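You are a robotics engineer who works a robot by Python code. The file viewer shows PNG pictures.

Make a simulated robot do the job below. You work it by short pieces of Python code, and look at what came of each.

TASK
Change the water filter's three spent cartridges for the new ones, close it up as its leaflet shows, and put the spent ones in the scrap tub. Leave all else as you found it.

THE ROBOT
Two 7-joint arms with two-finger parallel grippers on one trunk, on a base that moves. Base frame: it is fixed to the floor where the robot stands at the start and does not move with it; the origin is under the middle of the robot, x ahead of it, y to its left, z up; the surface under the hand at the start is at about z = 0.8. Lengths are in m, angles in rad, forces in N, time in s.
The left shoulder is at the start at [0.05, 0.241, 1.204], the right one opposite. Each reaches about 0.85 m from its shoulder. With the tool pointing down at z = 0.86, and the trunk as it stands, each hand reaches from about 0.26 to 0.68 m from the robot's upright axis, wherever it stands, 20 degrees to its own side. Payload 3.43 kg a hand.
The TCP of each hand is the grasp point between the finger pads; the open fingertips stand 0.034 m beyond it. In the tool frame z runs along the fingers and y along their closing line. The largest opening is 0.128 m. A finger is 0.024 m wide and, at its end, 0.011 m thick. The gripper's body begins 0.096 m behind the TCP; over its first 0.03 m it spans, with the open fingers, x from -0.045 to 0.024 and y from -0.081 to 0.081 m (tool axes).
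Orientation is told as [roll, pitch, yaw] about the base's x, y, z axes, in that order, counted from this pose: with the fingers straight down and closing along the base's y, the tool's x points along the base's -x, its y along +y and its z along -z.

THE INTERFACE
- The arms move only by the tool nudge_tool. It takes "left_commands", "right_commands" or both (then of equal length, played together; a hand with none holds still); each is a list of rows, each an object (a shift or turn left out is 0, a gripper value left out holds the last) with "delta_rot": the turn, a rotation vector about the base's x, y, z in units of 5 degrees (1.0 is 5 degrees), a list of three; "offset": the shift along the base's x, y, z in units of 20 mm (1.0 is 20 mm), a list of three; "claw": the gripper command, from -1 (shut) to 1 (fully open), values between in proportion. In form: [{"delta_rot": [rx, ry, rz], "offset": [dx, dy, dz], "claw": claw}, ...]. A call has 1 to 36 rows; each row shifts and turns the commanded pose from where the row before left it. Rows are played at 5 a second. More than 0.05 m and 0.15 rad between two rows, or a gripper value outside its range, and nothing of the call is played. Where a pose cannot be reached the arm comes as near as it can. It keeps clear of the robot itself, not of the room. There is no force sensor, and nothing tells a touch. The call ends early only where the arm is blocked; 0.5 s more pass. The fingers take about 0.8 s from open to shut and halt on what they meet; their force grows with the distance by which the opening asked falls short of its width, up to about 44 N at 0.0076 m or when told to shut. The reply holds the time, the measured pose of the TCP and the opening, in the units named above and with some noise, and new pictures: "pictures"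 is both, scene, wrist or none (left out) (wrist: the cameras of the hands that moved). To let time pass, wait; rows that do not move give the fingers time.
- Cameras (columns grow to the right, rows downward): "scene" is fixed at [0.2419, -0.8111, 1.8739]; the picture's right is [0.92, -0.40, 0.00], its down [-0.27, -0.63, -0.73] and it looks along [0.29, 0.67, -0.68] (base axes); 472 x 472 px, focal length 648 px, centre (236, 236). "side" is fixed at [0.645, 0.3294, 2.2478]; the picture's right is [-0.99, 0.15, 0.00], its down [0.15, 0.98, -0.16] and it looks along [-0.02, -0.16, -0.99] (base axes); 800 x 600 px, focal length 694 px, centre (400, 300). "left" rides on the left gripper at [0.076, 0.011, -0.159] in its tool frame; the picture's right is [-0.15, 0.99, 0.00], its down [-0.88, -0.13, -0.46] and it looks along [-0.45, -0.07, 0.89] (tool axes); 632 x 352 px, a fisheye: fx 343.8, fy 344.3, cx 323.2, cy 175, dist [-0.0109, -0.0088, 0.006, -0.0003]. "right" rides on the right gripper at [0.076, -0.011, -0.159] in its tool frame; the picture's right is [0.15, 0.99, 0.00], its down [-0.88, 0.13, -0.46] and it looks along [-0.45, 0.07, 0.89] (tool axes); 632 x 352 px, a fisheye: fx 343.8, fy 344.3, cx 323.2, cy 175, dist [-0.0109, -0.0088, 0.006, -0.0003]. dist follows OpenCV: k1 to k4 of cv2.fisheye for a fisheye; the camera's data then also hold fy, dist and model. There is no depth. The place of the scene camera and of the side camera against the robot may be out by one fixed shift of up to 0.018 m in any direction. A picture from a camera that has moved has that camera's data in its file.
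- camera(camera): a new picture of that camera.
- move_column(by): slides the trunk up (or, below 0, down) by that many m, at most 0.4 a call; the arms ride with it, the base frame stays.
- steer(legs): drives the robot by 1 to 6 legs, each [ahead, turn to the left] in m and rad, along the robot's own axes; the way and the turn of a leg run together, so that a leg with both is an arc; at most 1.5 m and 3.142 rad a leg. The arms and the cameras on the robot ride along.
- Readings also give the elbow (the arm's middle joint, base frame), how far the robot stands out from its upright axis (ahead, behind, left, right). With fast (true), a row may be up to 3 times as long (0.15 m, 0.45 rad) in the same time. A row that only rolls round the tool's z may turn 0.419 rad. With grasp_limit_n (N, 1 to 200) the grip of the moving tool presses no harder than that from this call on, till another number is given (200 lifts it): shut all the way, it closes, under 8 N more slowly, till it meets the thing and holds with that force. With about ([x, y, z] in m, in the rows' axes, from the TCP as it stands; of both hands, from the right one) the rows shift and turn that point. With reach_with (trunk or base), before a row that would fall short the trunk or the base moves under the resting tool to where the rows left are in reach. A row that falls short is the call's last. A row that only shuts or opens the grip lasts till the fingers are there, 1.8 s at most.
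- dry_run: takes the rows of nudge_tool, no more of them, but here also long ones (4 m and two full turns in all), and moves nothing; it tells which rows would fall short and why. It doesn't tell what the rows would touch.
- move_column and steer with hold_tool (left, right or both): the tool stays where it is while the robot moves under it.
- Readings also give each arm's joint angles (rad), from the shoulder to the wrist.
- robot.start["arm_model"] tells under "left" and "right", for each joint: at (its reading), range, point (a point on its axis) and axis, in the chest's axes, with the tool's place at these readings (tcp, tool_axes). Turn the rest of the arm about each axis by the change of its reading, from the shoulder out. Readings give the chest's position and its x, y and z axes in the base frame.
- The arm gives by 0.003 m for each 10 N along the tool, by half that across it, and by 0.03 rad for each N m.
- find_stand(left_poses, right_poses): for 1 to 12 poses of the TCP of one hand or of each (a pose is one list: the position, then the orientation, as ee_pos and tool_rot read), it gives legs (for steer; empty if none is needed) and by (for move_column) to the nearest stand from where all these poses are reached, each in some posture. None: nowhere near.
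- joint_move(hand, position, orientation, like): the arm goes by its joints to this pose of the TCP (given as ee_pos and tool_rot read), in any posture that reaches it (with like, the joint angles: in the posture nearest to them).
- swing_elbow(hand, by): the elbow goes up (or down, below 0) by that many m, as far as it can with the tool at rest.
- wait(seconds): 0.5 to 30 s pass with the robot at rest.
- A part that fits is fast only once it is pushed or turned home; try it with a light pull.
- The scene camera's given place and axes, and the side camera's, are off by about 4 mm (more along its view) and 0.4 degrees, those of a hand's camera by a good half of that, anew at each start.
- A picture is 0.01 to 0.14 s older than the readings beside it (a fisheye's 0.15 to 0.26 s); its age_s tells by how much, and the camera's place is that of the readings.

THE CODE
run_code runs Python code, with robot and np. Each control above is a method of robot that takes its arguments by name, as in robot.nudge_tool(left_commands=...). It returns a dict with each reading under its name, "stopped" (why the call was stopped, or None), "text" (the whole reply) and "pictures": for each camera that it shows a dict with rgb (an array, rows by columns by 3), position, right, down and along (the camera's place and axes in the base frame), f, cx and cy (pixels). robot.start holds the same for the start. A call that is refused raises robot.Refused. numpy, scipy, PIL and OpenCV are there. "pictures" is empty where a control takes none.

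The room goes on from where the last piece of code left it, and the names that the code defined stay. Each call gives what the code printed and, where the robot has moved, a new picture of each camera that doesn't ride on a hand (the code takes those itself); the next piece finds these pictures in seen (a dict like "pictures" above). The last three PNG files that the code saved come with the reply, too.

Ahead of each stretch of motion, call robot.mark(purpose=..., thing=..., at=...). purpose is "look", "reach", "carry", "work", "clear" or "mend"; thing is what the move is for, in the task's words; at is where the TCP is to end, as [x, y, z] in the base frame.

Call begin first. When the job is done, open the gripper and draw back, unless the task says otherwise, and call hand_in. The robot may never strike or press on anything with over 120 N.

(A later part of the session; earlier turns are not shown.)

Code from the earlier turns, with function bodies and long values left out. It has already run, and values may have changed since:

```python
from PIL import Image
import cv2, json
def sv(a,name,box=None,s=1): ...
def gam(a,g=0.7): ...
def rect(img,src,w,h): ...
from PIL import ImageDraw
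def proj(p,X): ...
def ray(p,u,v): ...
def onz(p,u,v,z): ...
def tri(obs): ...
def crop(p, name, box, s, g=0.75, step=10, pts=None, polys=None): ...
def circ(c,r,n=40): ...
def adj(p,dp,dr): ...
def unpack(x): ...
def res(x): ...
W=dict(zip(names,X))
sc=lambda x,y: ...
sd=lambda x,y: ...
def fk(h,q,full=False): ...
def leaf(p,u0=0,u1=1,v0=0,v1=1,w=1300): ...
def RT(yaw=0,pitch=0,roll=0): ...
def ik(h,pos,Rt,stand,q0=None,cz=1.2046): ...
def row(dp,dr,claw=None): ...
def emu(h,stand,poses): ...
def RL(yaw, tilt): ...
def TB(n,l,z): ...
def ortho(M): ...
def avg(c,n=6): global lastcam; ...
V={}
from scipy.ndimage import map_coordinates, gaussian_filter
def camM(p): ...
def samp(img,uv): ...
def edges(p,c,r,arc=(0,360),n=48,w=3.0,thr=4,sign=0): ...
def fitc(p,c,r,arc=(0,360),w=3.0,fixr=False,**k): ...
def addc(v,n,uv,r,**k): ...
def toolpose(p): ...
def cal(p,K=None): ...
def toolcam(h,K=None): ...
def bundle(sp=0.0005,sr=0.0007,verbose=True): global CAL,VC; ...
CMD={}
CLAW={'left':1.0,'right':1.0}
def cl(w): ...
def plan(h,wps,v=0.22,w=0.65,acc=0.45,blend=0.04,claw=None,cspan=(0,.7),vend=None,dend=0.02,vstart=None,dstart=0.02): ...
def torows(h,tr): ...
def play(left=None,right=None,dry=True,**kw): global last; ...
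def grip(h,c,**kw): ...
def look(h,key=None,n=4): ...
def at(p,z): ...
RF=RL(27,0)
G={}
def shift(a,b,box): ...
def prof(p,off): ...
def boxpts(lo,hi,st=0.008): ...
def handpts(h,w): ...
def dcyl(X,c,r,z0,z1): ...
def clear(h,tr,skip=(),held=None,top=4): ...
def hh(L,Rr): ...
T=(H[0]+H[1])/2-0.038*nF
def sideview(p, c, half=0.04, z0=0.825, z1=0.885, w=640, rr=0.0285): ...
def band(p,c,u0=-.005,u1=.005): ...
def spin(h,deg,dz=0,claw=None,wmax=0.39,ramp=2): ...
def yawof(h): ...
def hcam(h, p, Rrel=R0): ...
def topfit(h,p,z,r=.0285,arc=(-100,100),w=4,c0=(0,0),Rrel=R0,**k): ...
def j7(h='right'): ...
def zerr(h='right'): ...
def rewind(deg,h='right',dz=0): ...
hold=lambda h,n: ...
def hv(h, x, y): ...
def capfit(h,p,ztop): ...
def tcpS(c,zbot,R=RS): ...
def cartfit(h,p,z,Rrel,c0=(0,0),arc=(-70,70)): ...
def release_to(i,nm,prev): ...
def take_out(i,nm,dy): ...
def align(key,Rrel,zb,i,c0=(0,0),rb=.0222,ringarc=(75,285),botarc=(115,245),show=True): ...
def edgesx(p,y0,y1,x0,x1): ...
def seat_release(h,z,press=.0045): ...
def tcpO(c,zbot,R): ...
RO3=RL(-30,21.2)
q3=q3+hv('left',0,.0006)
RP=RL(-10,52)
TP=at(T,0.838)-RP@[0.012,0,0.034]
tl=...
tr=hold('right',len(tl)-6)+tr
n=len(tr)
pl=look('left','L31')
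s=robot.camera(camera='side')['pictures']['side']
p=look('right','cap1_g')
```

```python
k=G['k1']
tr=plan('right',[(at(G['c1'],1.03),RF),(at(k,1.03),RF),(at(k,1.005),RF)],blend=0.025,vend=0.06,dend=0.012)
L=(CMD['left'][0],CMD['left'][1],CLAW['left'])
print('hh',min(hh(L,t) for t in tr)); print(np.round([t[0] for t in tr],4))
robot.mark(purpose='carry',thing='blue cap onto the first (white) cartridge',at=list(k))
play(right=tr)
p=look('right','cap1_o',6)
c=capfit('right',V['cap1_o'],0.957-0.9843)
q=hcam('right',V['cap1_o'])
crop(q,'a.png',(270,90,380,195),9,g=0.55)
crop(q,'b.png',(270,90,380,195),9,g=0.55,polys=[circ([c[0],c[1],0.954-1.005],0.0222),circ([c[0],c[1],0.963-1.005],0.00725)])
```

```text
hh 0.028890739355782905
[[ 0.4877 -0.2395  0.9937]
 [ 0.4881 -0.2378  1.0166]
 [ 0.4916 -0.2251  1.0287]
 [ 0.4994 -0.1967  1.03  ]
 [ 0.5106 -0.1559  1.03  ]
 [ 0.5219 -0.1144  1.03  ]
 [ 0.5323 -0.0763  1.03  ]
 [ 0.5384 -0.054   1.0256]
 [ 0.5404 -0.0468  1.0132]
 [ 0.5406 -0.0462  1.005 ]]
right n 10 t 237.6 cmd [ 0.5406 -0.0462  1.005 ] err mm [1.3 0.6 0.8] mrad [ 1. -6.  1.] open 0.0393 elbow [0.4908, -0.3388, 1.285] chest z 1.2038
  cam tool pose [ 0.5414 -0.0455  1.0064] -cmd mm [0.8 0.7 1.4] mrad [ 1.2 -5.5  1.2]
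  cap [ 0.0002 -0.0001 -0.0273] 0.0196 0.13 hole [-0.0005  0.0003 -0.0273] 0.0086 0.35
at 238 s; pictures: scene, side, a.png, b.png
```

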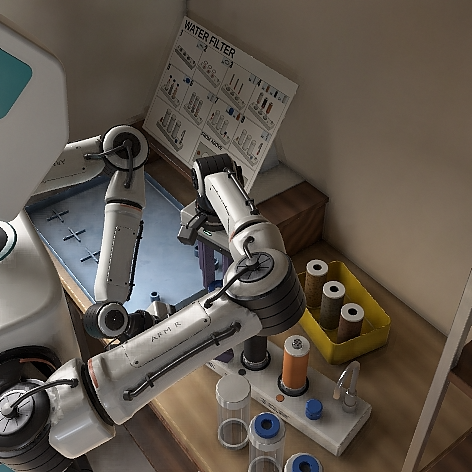

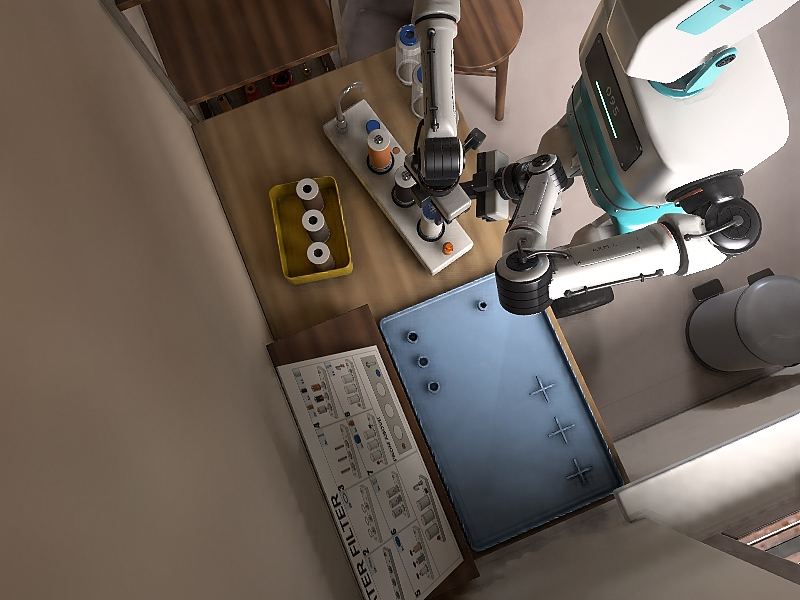

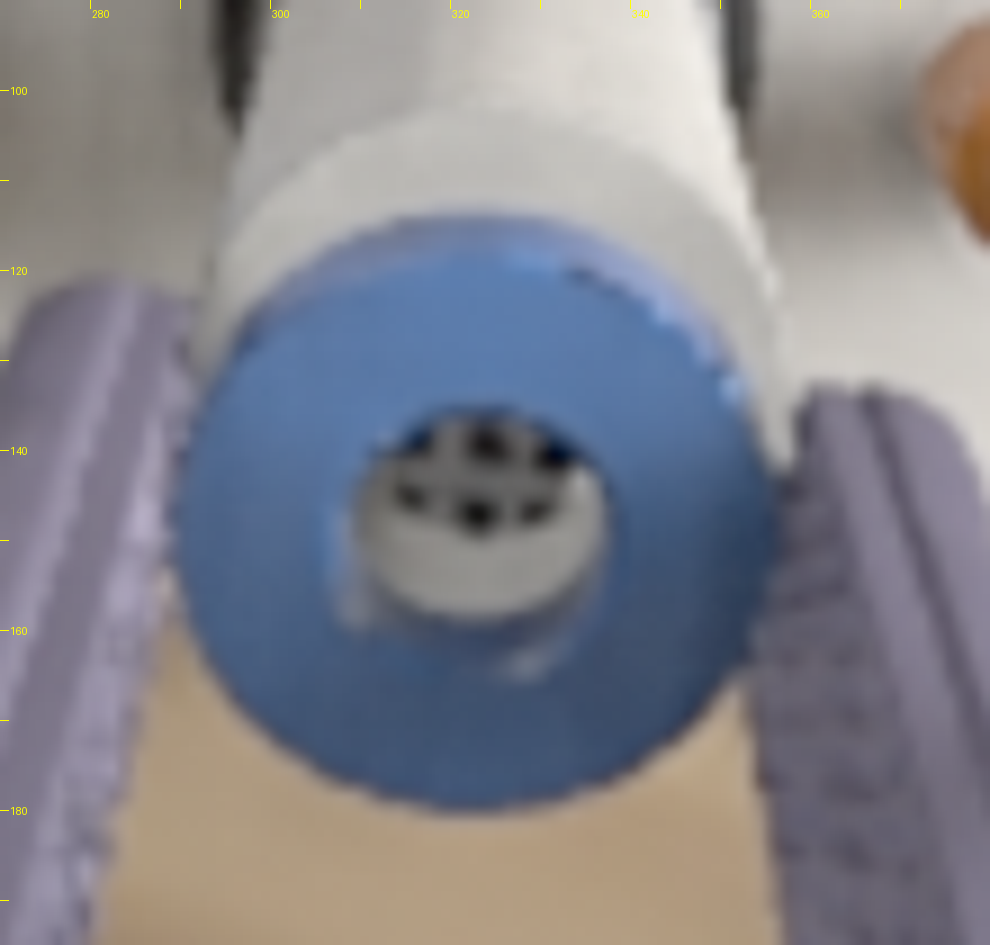

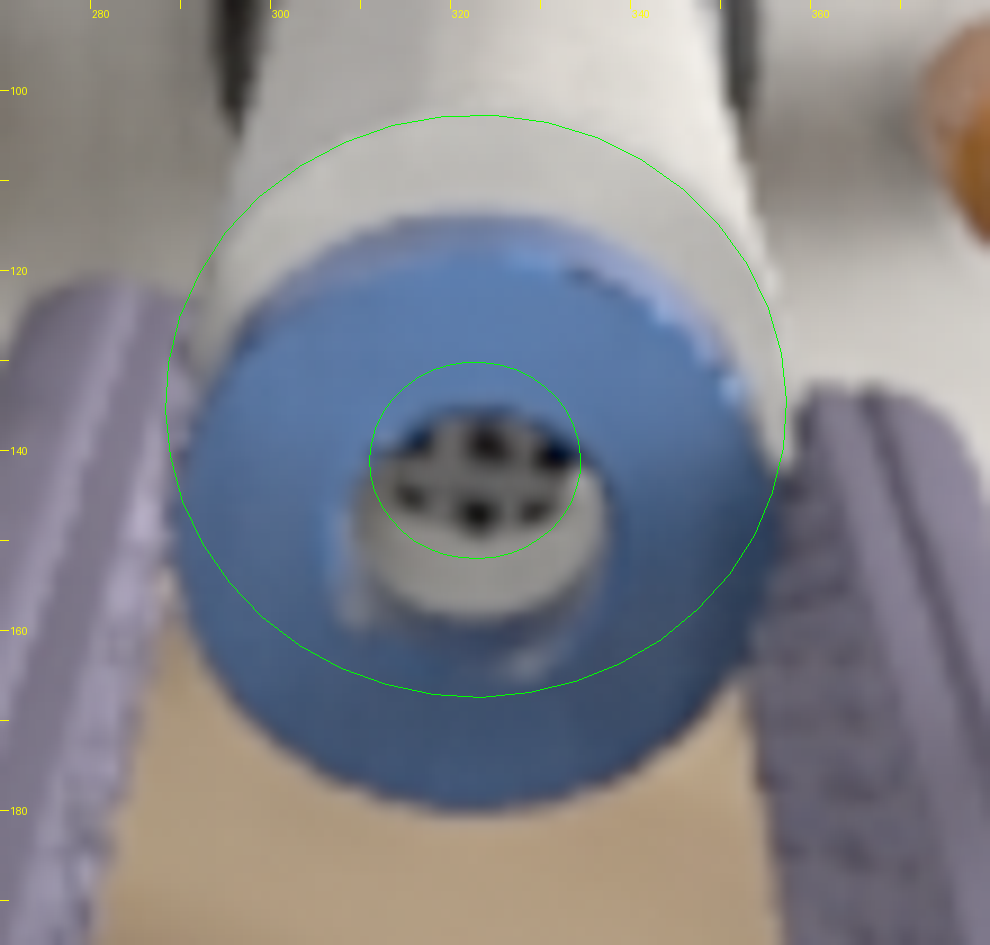

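```python
print(list(V.keys()))
def holes(q,box,thr=None):
    from scipy import ndimage as ni
    a=q['rgb'][box[1]:box[3],box[0]:box[2]].mean(2)
    z=8;b=cv2.resize(a.astype(np.float32),None,fx=z,fy=z,interpolation=cv2.INTER_CUBIC)
    d=gaussian_filter(b,z*1.0)-gaussian_filter(b,z*3.0)
    mn=(d==ni.minimum_filter(d,z*4))&(d<-4)
    ys,xs=np.where(mn);return np.c_[(xs+.5)/z+box[0],(ys+.5)/z+box[1],d[mn]]
hs=holes(q,(305,128,342,156));print(np.round(hs,1))
for z in(-0.042,-0.0434):
    print(z,[np.round(onz(q,u,v,z)[:2]*1e3,1) for u,v,_ in hs])
```

```text
['L0', 'R0', 'L1', 'R1', 'scene', 'side', 'scene1', 'R2', 'R3', 'R4', 'L2', 'side_a', 'scene_a', 'R5', 'R6', 'R7', 'L3', 'L4', 'L5', 'L6', 'R8', 'R9', 'L7', 'L8', 'R10', 'L9', 'L10', 'R11', 'L11', 'R12', 'R13', 'R14', 'R15', 'L12', 'R16', 'L13', 'L14', 'R17', 'L15', 'R18', 'R19', 'R20', 'R21', 'R22', 'R23', 'R24', 'R25', 'R26', 'R27', 'R28', 'R29', 'R30', 'R31', 'R32', 'R33', 'R34', 'R35', 'R36', 'R37', 'R38', 'R39', 'R40', 'R41', 'R42', 'R43', 'R44', 'R45', 'R46', 'R47', 'L16', 'L17', 'R48', 'L18', 'L19', 'R49', 'L20', 'L21', 'L22', 'L23', 'L24', 'L25', 'R50', 'L26', 'L27', 'L28', 'L29', 'R51', 'L30', 'L31', 'R52', 'cap1_h', 'cap1_g', 'cap1_o']
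[[324.1 139.1 -23. ]
 [316.6 139.2 -22.6]
 [331.9 140.7 -30.3]
 [315.7 145.3 -20.6]
 [329.6 146.9 -25.5]
 [323.1 147.4 -31.6]
 [338.7 147.7 -11. ]
 [305.1 155.9  -8.7]
 [312.3 155.9 -12.7]
 [333.8 155.9 -15.5]]
-0.042 [array([-1.3,  0.4]), array([-0.6, -4.1]), array([-1. ,  5.4]), array([ 3.5, -4.1]), array([3.3, 4.6]), array([4.3, 0.6]), array([ 3. , 10.3]), array([11.6, -9.8]), array([10.9, -5.2]), array([9. , 8.2])]
-0.0434 [array([-0.8,  0.5]), array([-0.1, -4.1]), array([-0.5,  5.5]), array([ 4.1, -4.1]), array([3.9, 4.7]), array([4.8, 0.7]), array([ 3.6, 10.4]), array([12.2, -9.8]), array([11.6, -5.2]), array([9.6, 8.3])]
at 238 s; pictures: none, as the robot has not moved
```

```python
k=CMD['right'][0]+hv('right',-0.0004,0.0004)
robot.mark(purpose='work',thing='press the blue cap home on the first core',at=list(at(k,0.989)))
play(right=plan('right',[(at(k,0.9885),RF)],v=0.025))
p=look('right','cap1_s',6)
c=capfit('right',V['cap1_s'],0.957-0.9843)
q=hcam('right',V['cap1_s'])
crop(q,'a.png',(270,90,380,195),9,g=0.55)
```

```text
right n 4 t 238.7 cmd [ 0.54   -0.046   0.9885] err mm [ 0.6 -0.1  3.2] mrad [ 3. -8. -0.] open 0.0393 elbow [0.4935, -0.3383, 1.2802] chest z 1.204
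  cam tool pose [ 0.54   -0.0464  0.9918] -cmd mm [-0.  -0.4  3.3] mrad [ 2.3 -7.   0.4]
  cap [ 0.0002 -0.0001 -0.0273] 0.0196 0.15 hole [ 0.0006 -0.0002 -0.0273] 0.008 0.2
at 239 s; pictures: scene, side, a.png
```

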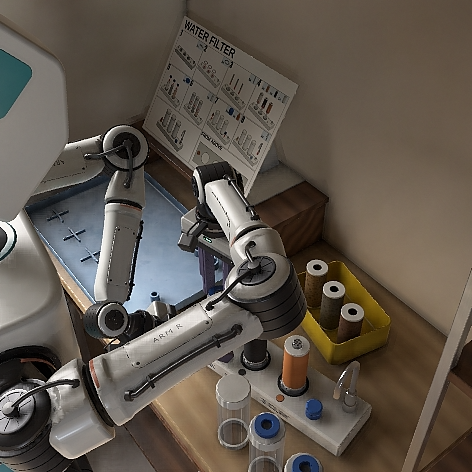

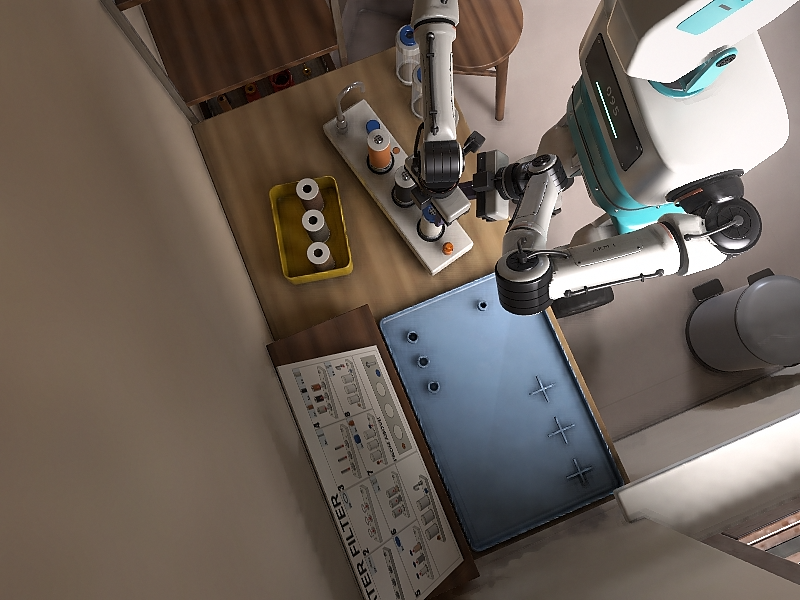

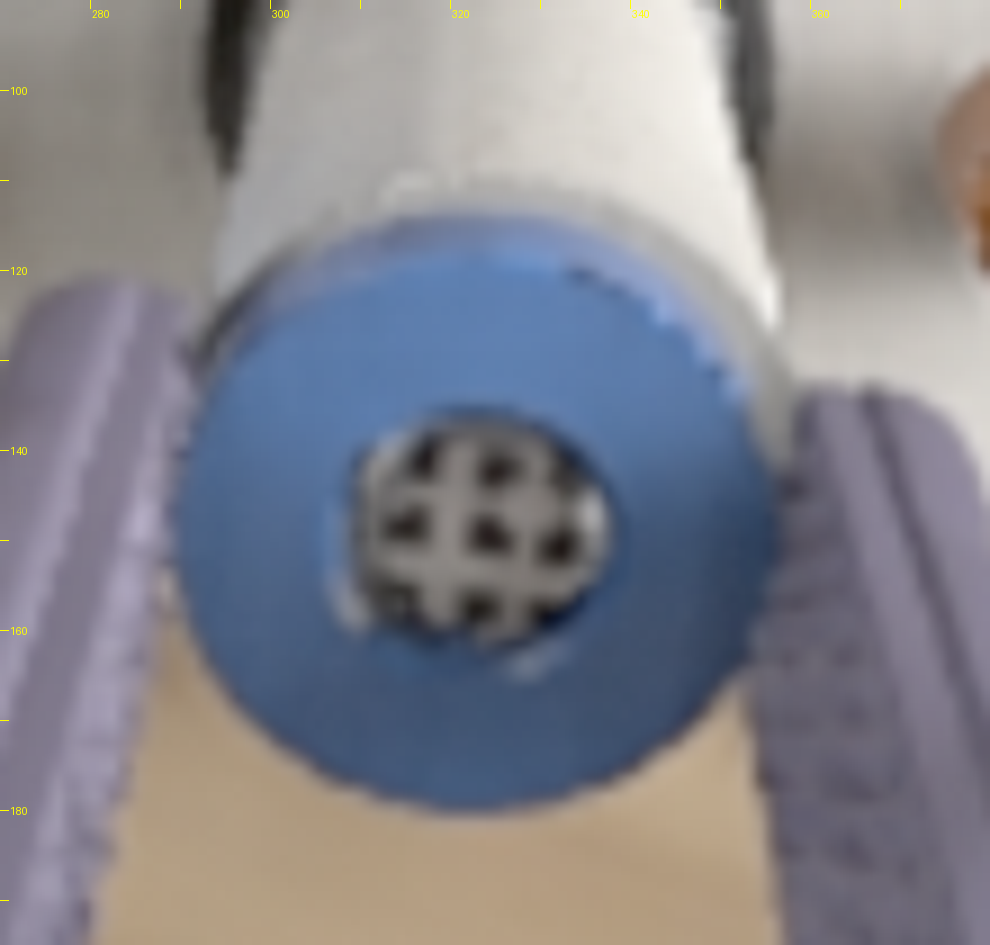

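```python
ks=[f'R{i}' for i in range(22,42)]
M=Image.new('RGB',(5*260,4*250))
for i,kk in enumerate(ks):
    im=crop(V[kk],None,(258,80,388,205),2,g=0.6,step=1000)
    pos,R=toolpose(V[kk]);ImageDraw.Draw(im).text((3,3),kk+' '+str(np.round(pos,4)),fill=(255,0,0))
    M.paste(im,((i%5)*260,(i//5)*250))
M.save('a.png')
```

```text
at 239 s; pictures: a.png
```

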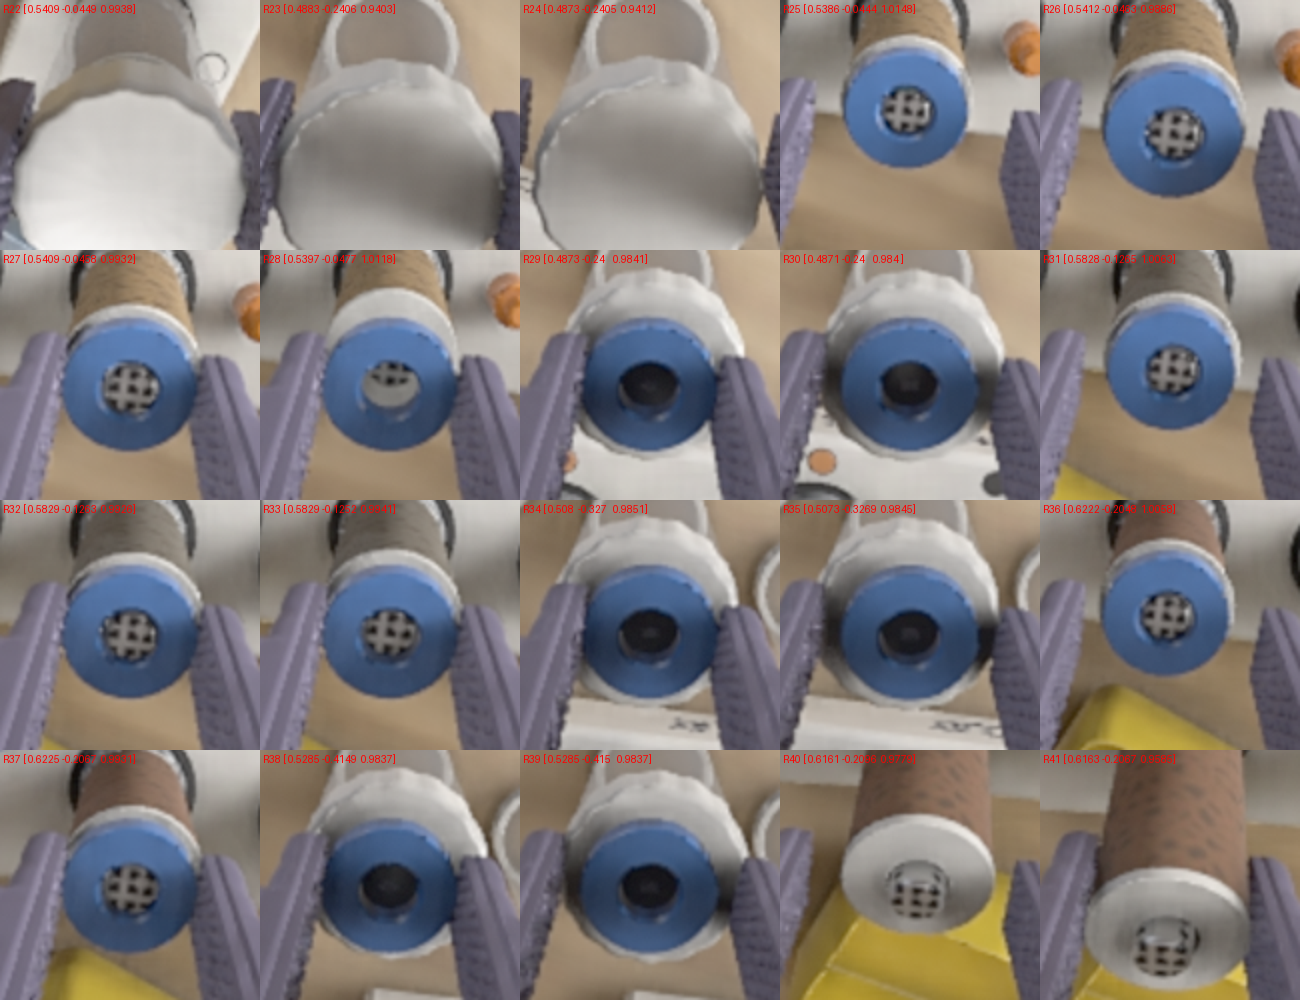

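```python
def cmpcap(ks,box=(270,95,380,190),s=6):
    ims=[crop(V[k],None,box,s,g=0.6) for k in ks];w,h=ims[0].size
    M=Image.new('RGB',(w*2,h*((len(ks)+1)//2)))
    for i,im in enumerate(ims):
        ImageDraw.Draw(im).text((30,30),ks[i],fill=(255,0,0));M.paste(im,((i%2)*w,(i//2)*h))
    M.save('a.png')
cmpcap(['R27','cap1_s','R32','R37'])
for k_ in ['R27','cap1_s','R32','R37']:
    q=hcam('right',V[k_]);print(k_,toolpose(V[k_])[0]);capfit('right',V[k_],-0.0273)
    hs=holes(q,(310,136,338,162));j=np.argmin(np.hypot(hs[:,0]-323.5,hs[:,1]-149));print('  centre hole',hs[j])
```

```text
R27 [ 0.5409 -0.0458  0.9932]
  cap [ 0.0002 -0.0002 -0.0273] 0.0198 0.15 hole [ 0.0001 -0.0005 -0.0273] 0.0079 0.31
  centre hole [324.1875 149.6875 -35.9994]
cap1_s [ 0.54   -0.0464  0.9918]
  cap [ 0.0002 -0.0001 -0.0273] 0.0196 0.15 hole [ 0.0006 -0.0002 -0.0273] 0.008 0.2
  centre hole [324.3125 149.5625 -32.4565]
R32 [ 0.5829 -0.1263  0.9926]
  cap [-0.0007 -0.0001 -0.0273] 0.0196 0.13 hole [ 0.     -0.0005 -0.0273] 0.0077 0.3
  centre hole [323.9375 148.1875 -33.1767]
R37 [ 0.6225 -0.2067  0.9931]
  cap [ 0.0007 -0.0001 -0.0273] 0.0198 0.17 hole [ 0.0006 -0.     -0.0273] 0.0084 0.22
  centre hole [324.0625 149.6875 -28.0894]
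at 239 s; pictures: a.png
```

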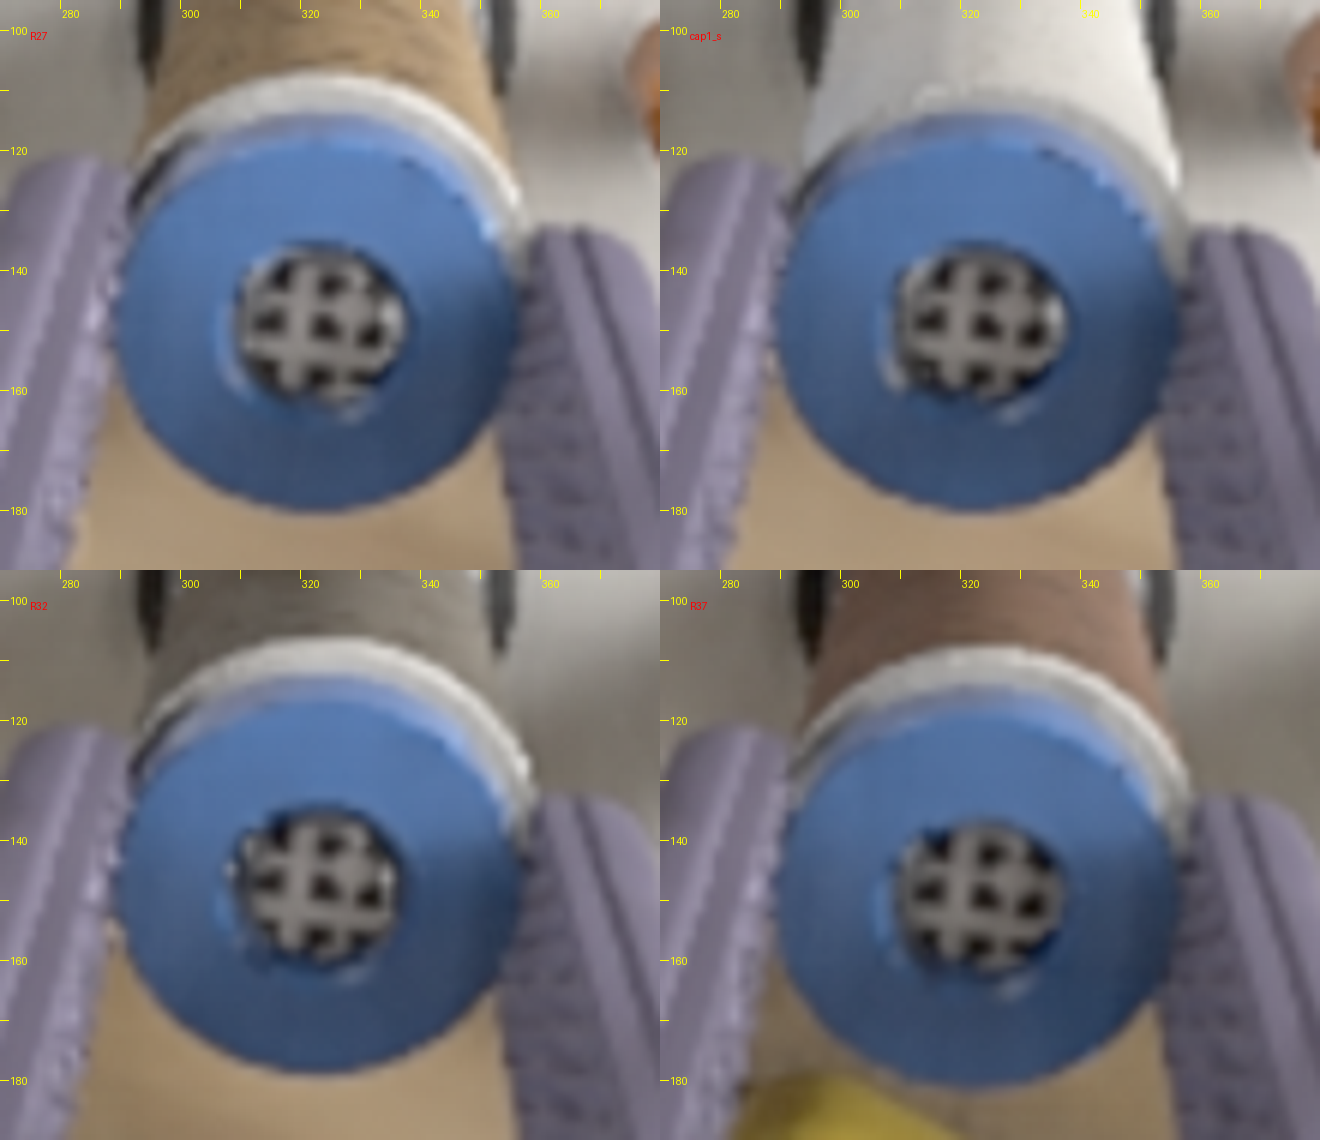

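```python
k=CMD['right'][0]
play(right=[(at(k,0.9865),RF,-1),(at(k,0.9865),RF,-1),(at(k,0.9905),RF,-1)],dry=False)
robot.mark(purpose='clear',thing='blue cap on the first cartridge',at=list(at(k,1.03)))
grip('right',cl(0.052))
tr=plan('right',[(at(k,1.03),RF),(at(G['c2'],1.03),RF),(at(G['c2'],0.999),RF)],blend=0.025,vend=0.08,dend=0.012)
print('hh',min(hh(L,t) for t in tr))
robot.mark(purpose='reach',thing='blue cap of the second cartridge',at=list(G['c2']))
play(right=tr)
p=look('right','cap2_h');c=capfit('right',V['cap2_h'],0.957-0.999)
crop(V['cap2_h'],'a.png',(240,60,410,220),5)
```

```text
right n 3 t 239.6 cmd [ 0.54   -0.046   0.9905] err mm [0.7 0.  1.2] mrad [ 0. -8. -3.] open 0.0393 elbow [0.4935, -0.3383, 1.2802] chest z 1.2037
right n 1 t 240.4 cmd [ 0.54   -0.046   0.9905] err mm [ 0.8 -0.1  0.3] mrad [-2. -1. -1.] open 0.0522 elbow [0.4946, -0.3386, 1.2768] chest z 1.2038
hh 0.037065699279066014
right n 12 t 243.3 cmd [ 0.5083 -0.3271  0.999 ] err mm [ 1.   0.1 -0.7] mrad [-1. -3. -1.] open 0.0522 elbow [0.385, -0.5991, 1.2606] chest z 1.2017
  cam tool pose [ 0.5074 -0.3286  0.9976] -cmd mm [-0.9 -1.6 -1.4] mrad [-0.9 -0.1  0.1]
  cap [ 0.0001  0.001  -0.042 ] 0.0196 0.12 hole [-0.0004  0.0011 -0.042 ] 0.0084 0.26
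at 243 s; pictures: scene, side, a.png
```

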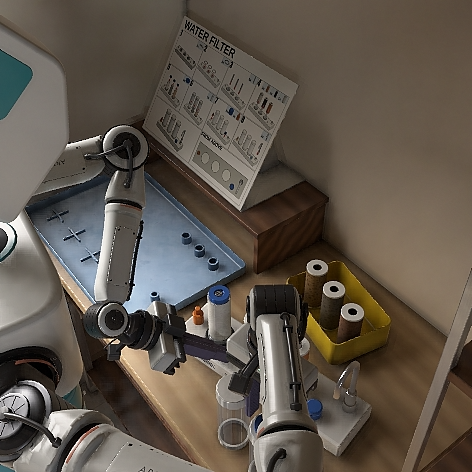

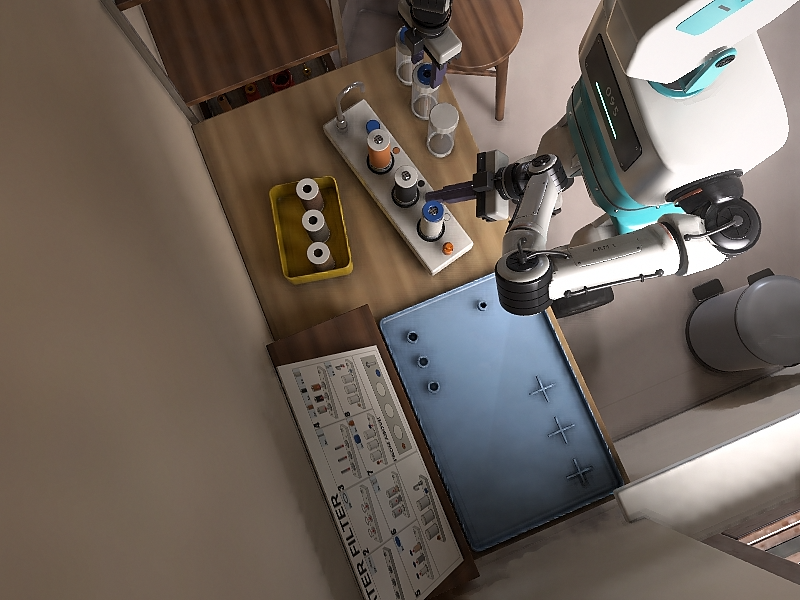

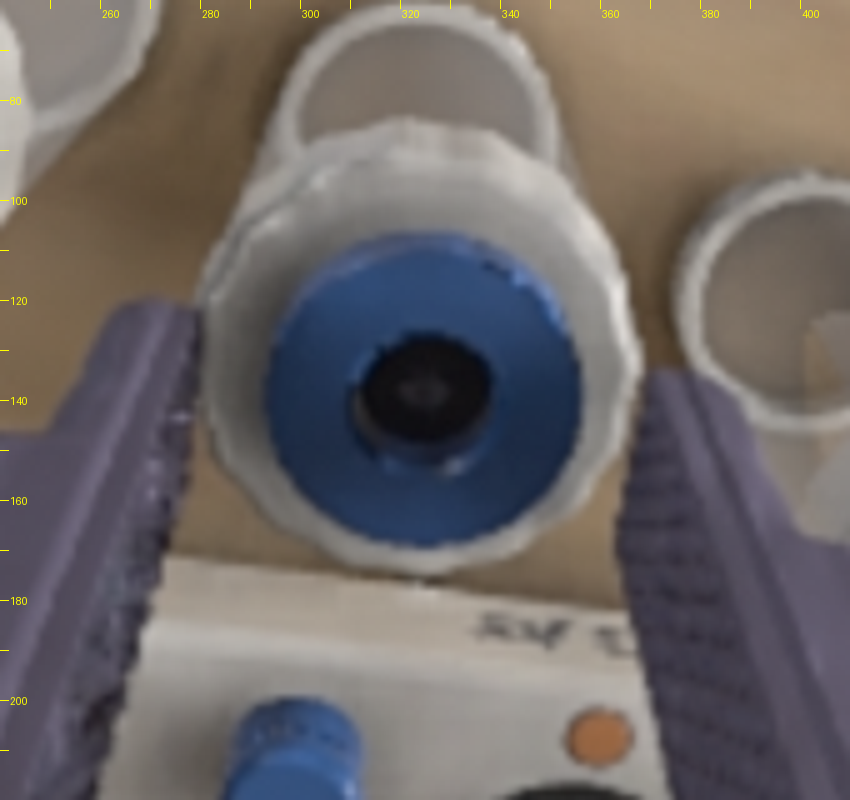

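```python
def cap_to_hover(i,dz=0.0):
    c0=G[f'c{i}']+[0,0,dz];k=G[f'k{i}']
    play(right=plan('right',[(c0,RF)],v=0.08))
    grip('right',-1,grasp_limit_n=25)
    op=last['right_opening'];assert 0.037<op<0.042,op
    look('right',f'cap{i}_g');capfit('right',V[f'cap{i}_g'],-0.0273)
    tr=plan('right',[(at(c0,1.03),RF),(at(k,1.03),RF),(at(k,1.005),RF)],blend=0.025,vend=0.06,dend=0.012)
    print('hh',min(hh(L,t) for t in tr))
    robot.mark(purpose='carry',thing='blue cap onto the %s cartridge'%{2:'second (black)',3:'third (orange)'}[i],at=list(k))
    play(right=tr)
    look('right',f'cap{i}_o',6);c=capfit('right',V[f'cap{i}_o'],-0.0273)
    q=hcam('right',V[f'cap{i}_o']);zt=toolpose(V[f'cap{i}_o'])[0][2]
    crop(q,'a.png',(270,90,380,195),9,g=0.55,polys=[circ([c[0],c[1],0.9545-zt],0.0222),circ([c[0],c[1],0.9635-zt],0.00725)])
    hs=holes(q,(308,132,338,153));print(np.round(hs,1));print([np.round(onz(q,u,v,0.9640-zt)[:2]*1e3,1) for u,v,_ in hs])
cap_to_hover(2,0.0004)
```

```text
right n 2 t 244.0 cmd [ 0.5083 -0.3271  0.9847] err mm [ 0.8 -1.5  0.2] mrad [-2. -1. -1.] open 0.0522 elbow [0.3797, -0.5984, 1.2543] chest z 1.2017
right n 1 t 245.6 cmd [ 0.5083 -0.3271  0.9847] err mm [ 0.4 -0.9  0. ] mrad [-1. -3. -1.] open 0.039 elbow [0.3807, -0.6004, 1.2543] chest z 1.2017
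  cam tool pose [ 0.5081 -0.3287  0.9843] -cmd mm [-0.2 -1.7 -0.4] mrad [ 0.2 -3.8 -2.5]
  cap [-0.0004 -0.0002 -0.0273] 0.0199 0.19 hole [-0.0007 -0.0002 -0.0273] 0.0087 0.19
hh 0.08224827138568513
right n 11 t 248.2 cmd [ 0.5821 -0.125   1.005 ] err mm [ 2.1 -1.  -0.2] mrad [ 1. -4. -3.] open 0.039 elbow [0.4872, -0.4098, 1.282] chest z 1.204
  cam tool pose [ 0.5819 -0.1278  1.006 ] -cmd mm [-0.2 -2.9  1. ] mrad [-1.  -2.8 -1.1]
  cap [-0.0001 -0.0001 -0.0273] 0.0197 0.2 hole [-0.0008  0.0003 -0.0273] 0.0086 0.27
[[317.8 138.7 -27.5]
 [326.4 139.6 -22. ]
 [333.6 141.1 -23.7]
 [311.9 142.3  -7.2]
 [318.1 145.4 -19.5]
 [332.1 147.2 -21.7]
 [311.3 147.4  -7. ]
 [325.2 147.8 -30.5]
 [337.9 152.9 -17.6]]
[array([-1. , -3.4]), array([-1.2,  1.9]), array([-0.9,  6.4]), array([ 1.9, -6.7]), array([ 3.4, -2.6]), array([3.3, 6.2]), array([ 5.3, -6.6]), array([4.3, 2. ]), array([ 6.6, 10.4])]
at 248 s; pictures: scene, side, a.png
```

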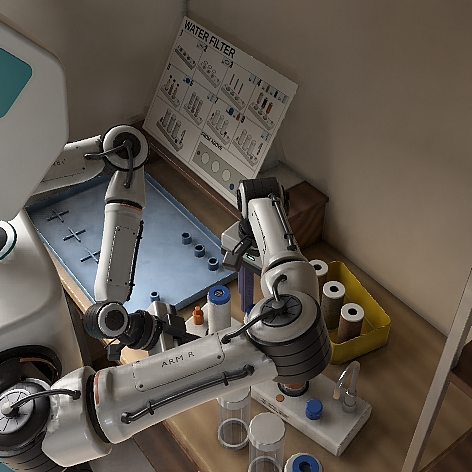

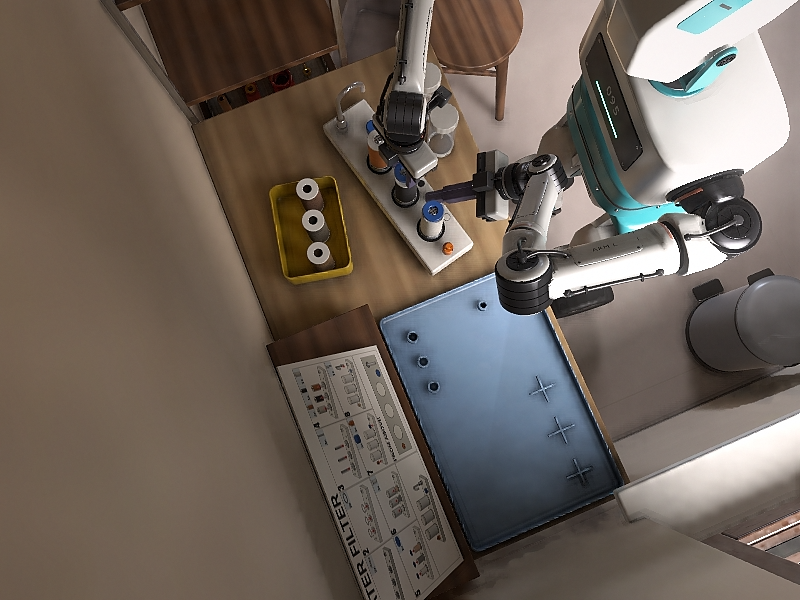

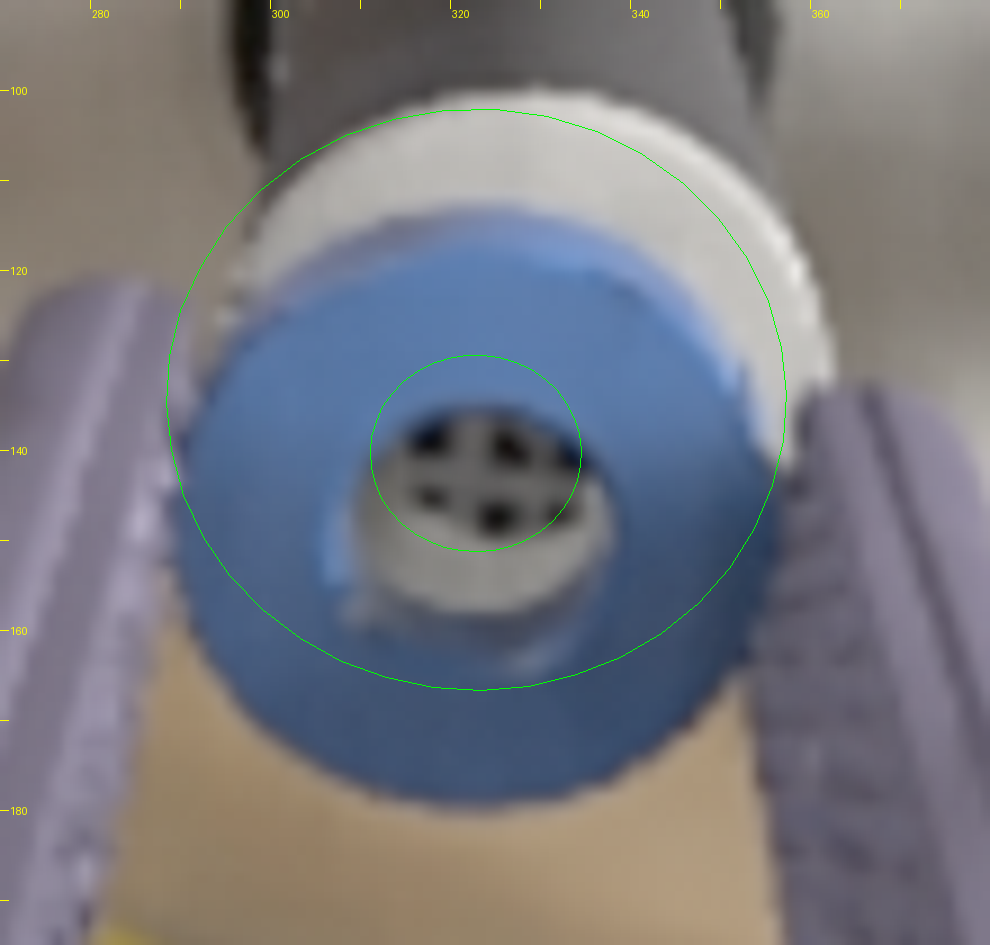

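```python
look('right','cap2_o2',6);c=capfit('right',V['cap2_o2'],-0.0273)
q=hcam('right',V['cap2_o2']);zt=toolpose(V['cap2_o2'])[0][2]
hs=holes(q,(308,132,338,153));print(np.round(hs,1))
print(fitc(q,[-0.001,0.003,0.954-zt],0.0222,arc=(100,250),w=3,fixr=True))
ring=fitc(q,[0,0,0.8395-zt],.029,arc=(75,285),w=2.5,sign=1);print(ring)
crop(q,'a.png',(260,20,390,195),6,g=0.55,polys=[circ(ring[0],ring[1])])
pl=look('left','L32',4)
Image.fromarray(np.clip(gam(pl['rgb'],.7),0,255).astype(np.uint8)).resize((1264,704),Image.BICUBIC).save('b.png')
cmpcap(['R50','R51','R52','cap2_o2'],box=(200,0,450,220),s=2.6)
import shutil;shutil.copy('a.png','c.png')
crop(q,'a.png',(260,20,390,195),6,g=0.55,polys=[circ(ring[0],ring[1])])
```

```text
cam tool pose [ 0.5819 -0.1278  1.006 ] -cmd mm [-0.2 -2.9  1. ] mrad [-1.  -2.8 -1.1]
  cap [-0.0001 -0.0001 -0.0273] 0.0197 0.2 hole [-0.0008  0.0003 -0.0273] 0.0086 0.24
[[317.8 138.7 -27.1]
 [326.4 139.4 -21.8]
 [333.6 141.1 -23.5]
 [311.9 142.3  -7. ]
 [318.1 145.4 -19.4]
 [332.1 147.2 -21.6]
 [311.3 147.4  -7. ]
 [325.2 147.9 -30. ]
 [337.9 152.9 -17.6]]
(array([-0.0016,  0.0029, -0.052 ]), 0.0222, np.float64(0.1463583865162523), 48)
(array([-0.0007,  0.0021, -0.1665]), np.float64(0.029477710020457116), np.float64(0.10309820678115039), 46)
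  cam tool pose [ 0.5092 -0.1     0.868 ] -cmd mm [ 1.1 -0.9  1.1] mrad [-7.  -9.3 -2. ]
at 248 s; pictures: b.png, c.png, a.png
```

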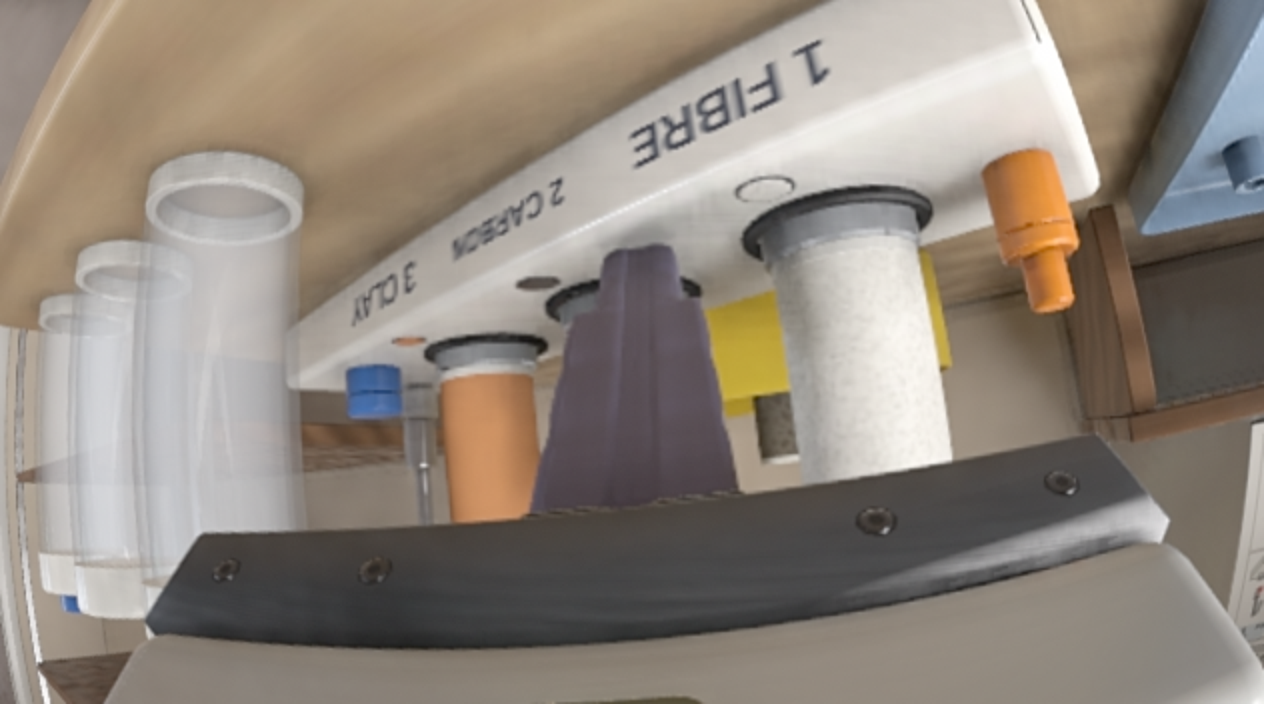

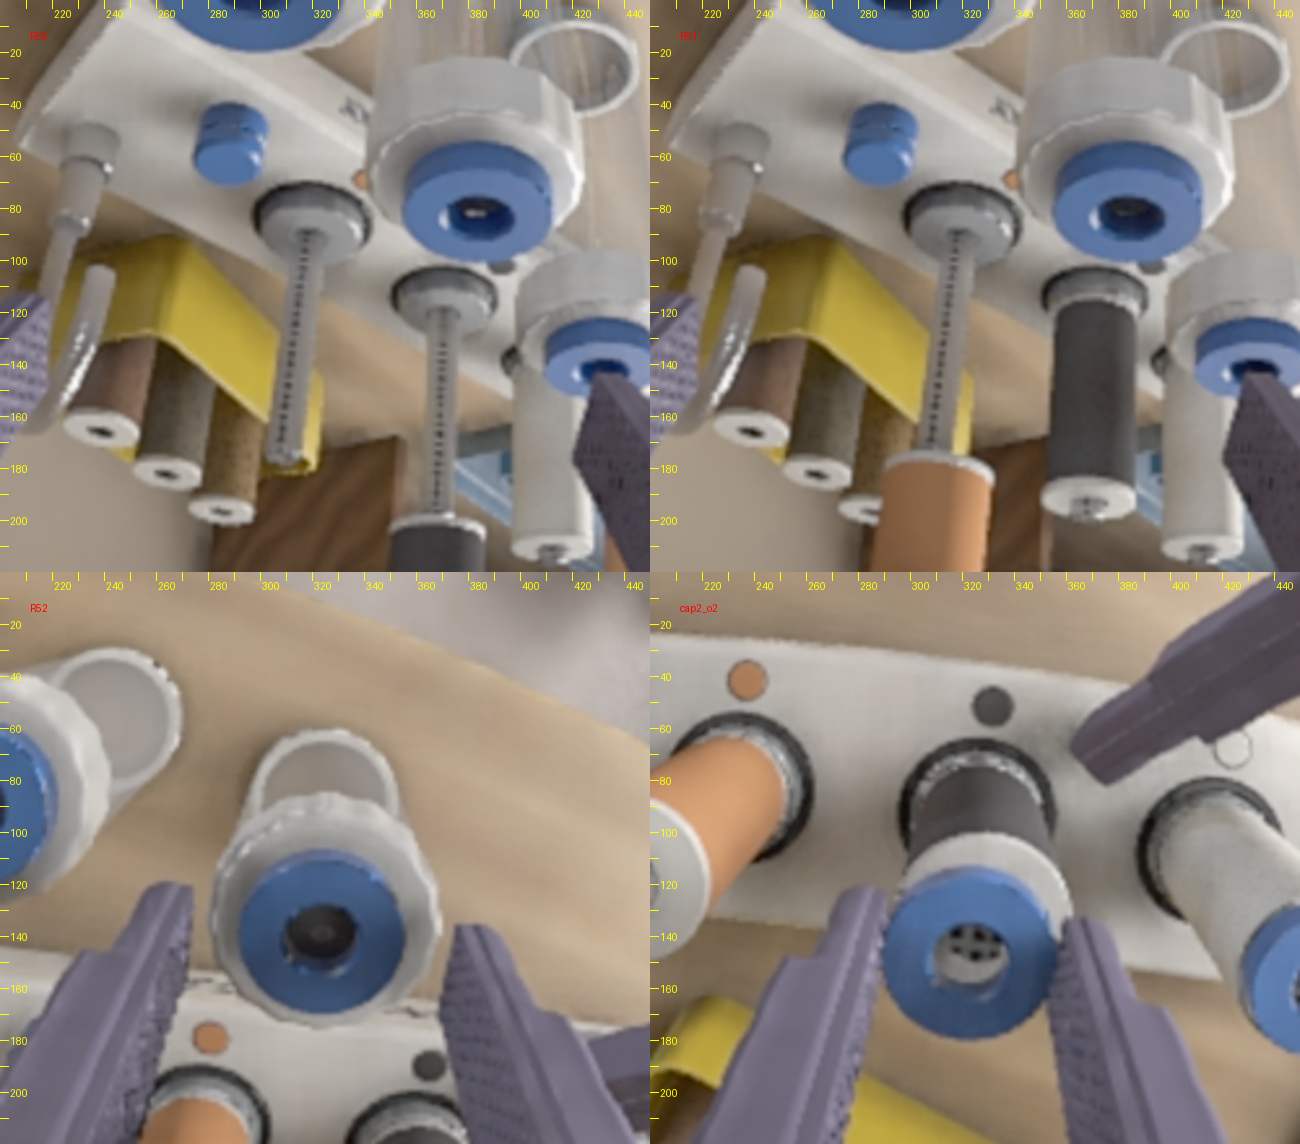

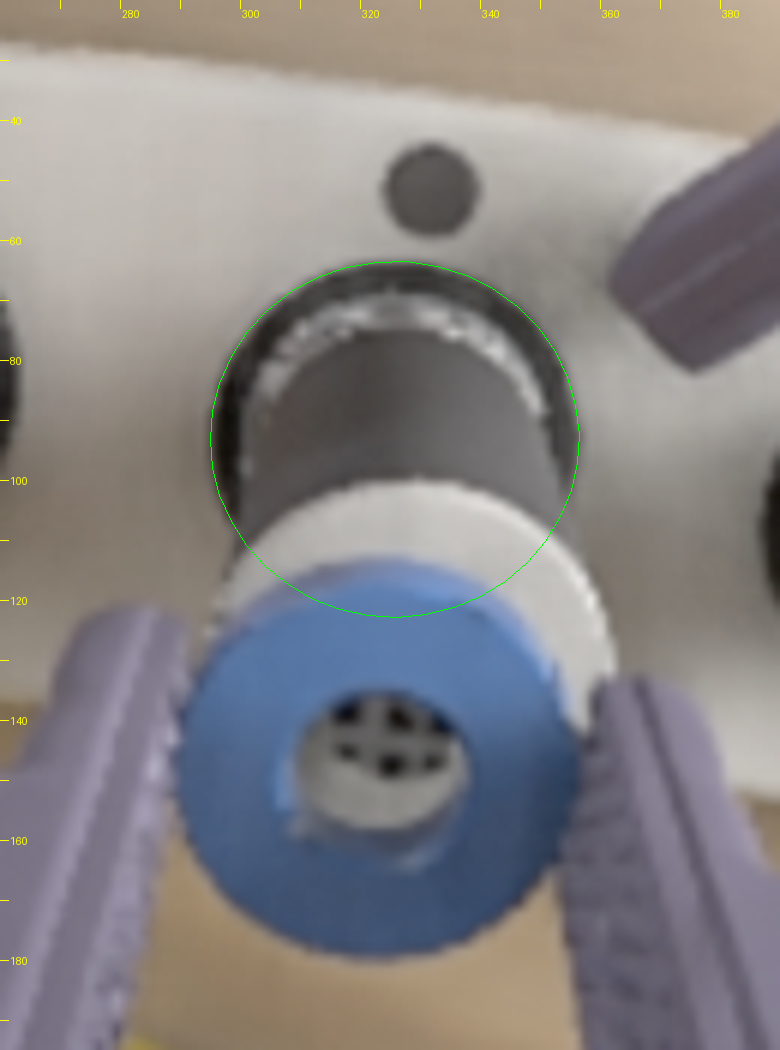

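```python
def cap_down(i,dx,dy):
    k=CMD['right'][0]+hv('right',dx,dy)
    robot.mark(purpose='work',thing='press the blue cap home on the %s core'%{2:'second',3:'third'}[i],at=list(at(k,0.988)))
    play(right=plan('right',[(at(k,1.0025),RF),(at(k,0.9875),RF)],v=0.022,blend=0.002))
    look('right',f'cap{i}_s',6);capfit('right',V[f'cap{i}_s'],-0.0273)
    q=hcam('right',V[f'cap{i}_s']);hs=holes(q,(310,136,338,162));j=np.argmin(np.hypot(hs[:,0]-323.5,hs[:,1]-149));print('  centre hole',hs[j])
    cmpcap([{2:'R32',3:'R37'}[i],f'cap{i}_s'])
cap_down(2,-0.0007,0.0019)
```

```text
right n 5 t 249.7 cmd [ 0.5806 -0.1236  0.9875] err mm [-0.2 -1.4  4.2] mrad [-3. -3. -1.] open 0.0397 elbow [0.4911, -0.4082, 1.2743] chest z 1.2039
  cam tool pose [ 0.5815 -0.125   0.9904] -cmd mm [ 0.9 -1.4  2.9] mrad [-1.9 -5.1 -1.8]
  cap [-0.0005 -0.0003 -0.0273] 0.02 0.22 hole [ 0.0002 -0.0001 -0.0273] 0.0085 0.17
  centre hole [321.5625 144.8125 -21.9052]
at 250 s; pictures: scene, side, a.png
```

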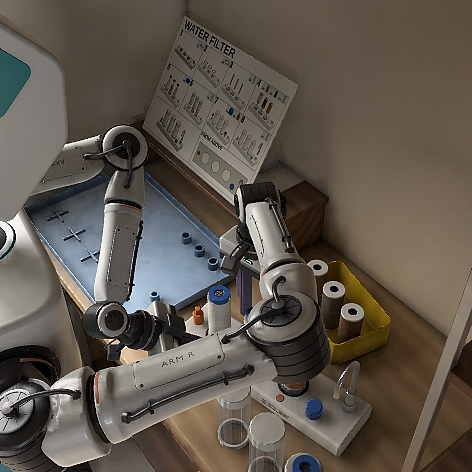

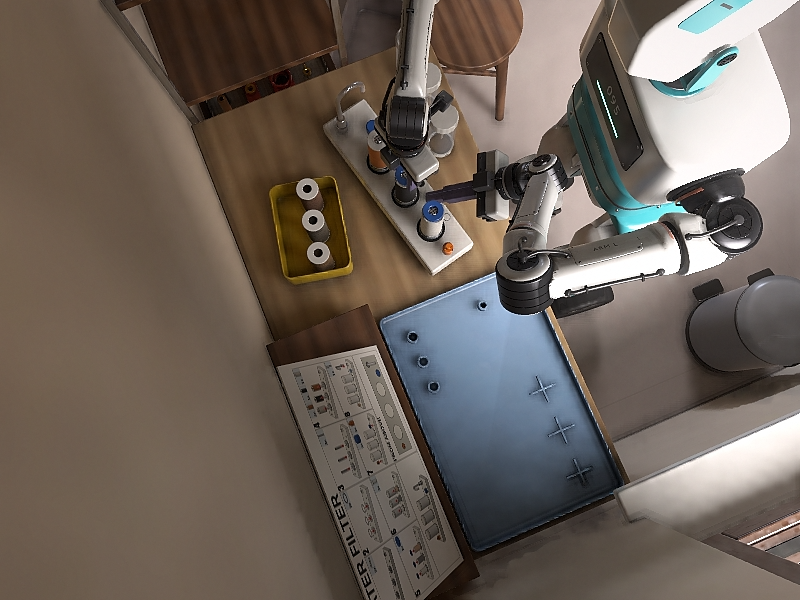

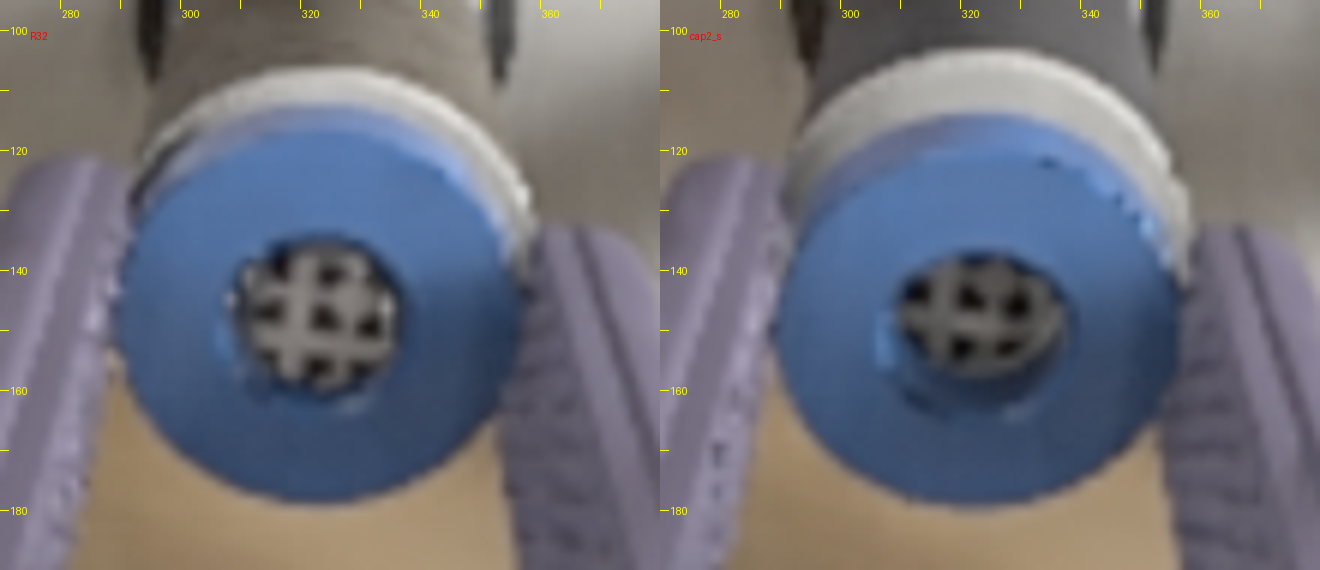

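```python
look('right','cap2_s2',6);capfit('right',V['cap2_s2'],-0.0273)
print(lastcam['text'][:900])
cmpcap(['R32','cap2_s2','cap2_o2','cap2_s'],box=(270,55,380,190),s=5)
s=avg('scene',4);crop(s,'b.png',(190,240,310,380),7,g=0.6)
s=avg('side',4);crop(s,'c.png',(360,130,460,250),8,g=0.7)
```

```text
cam tool pose [ 0.5815 -0.125   0.9904] -cmd mm [ 0.9 -1.4  2.9] mrad [-1.9 -5.1 -1.8]
  cap [-0.0004 -0.0003 -0.0273] 0.0199 0.22 hole [ 0.0001 -0.0001 -0.0273] 0.0084 0.18
taken
at 250 s; pictures: a.png, b.png, c.png
```

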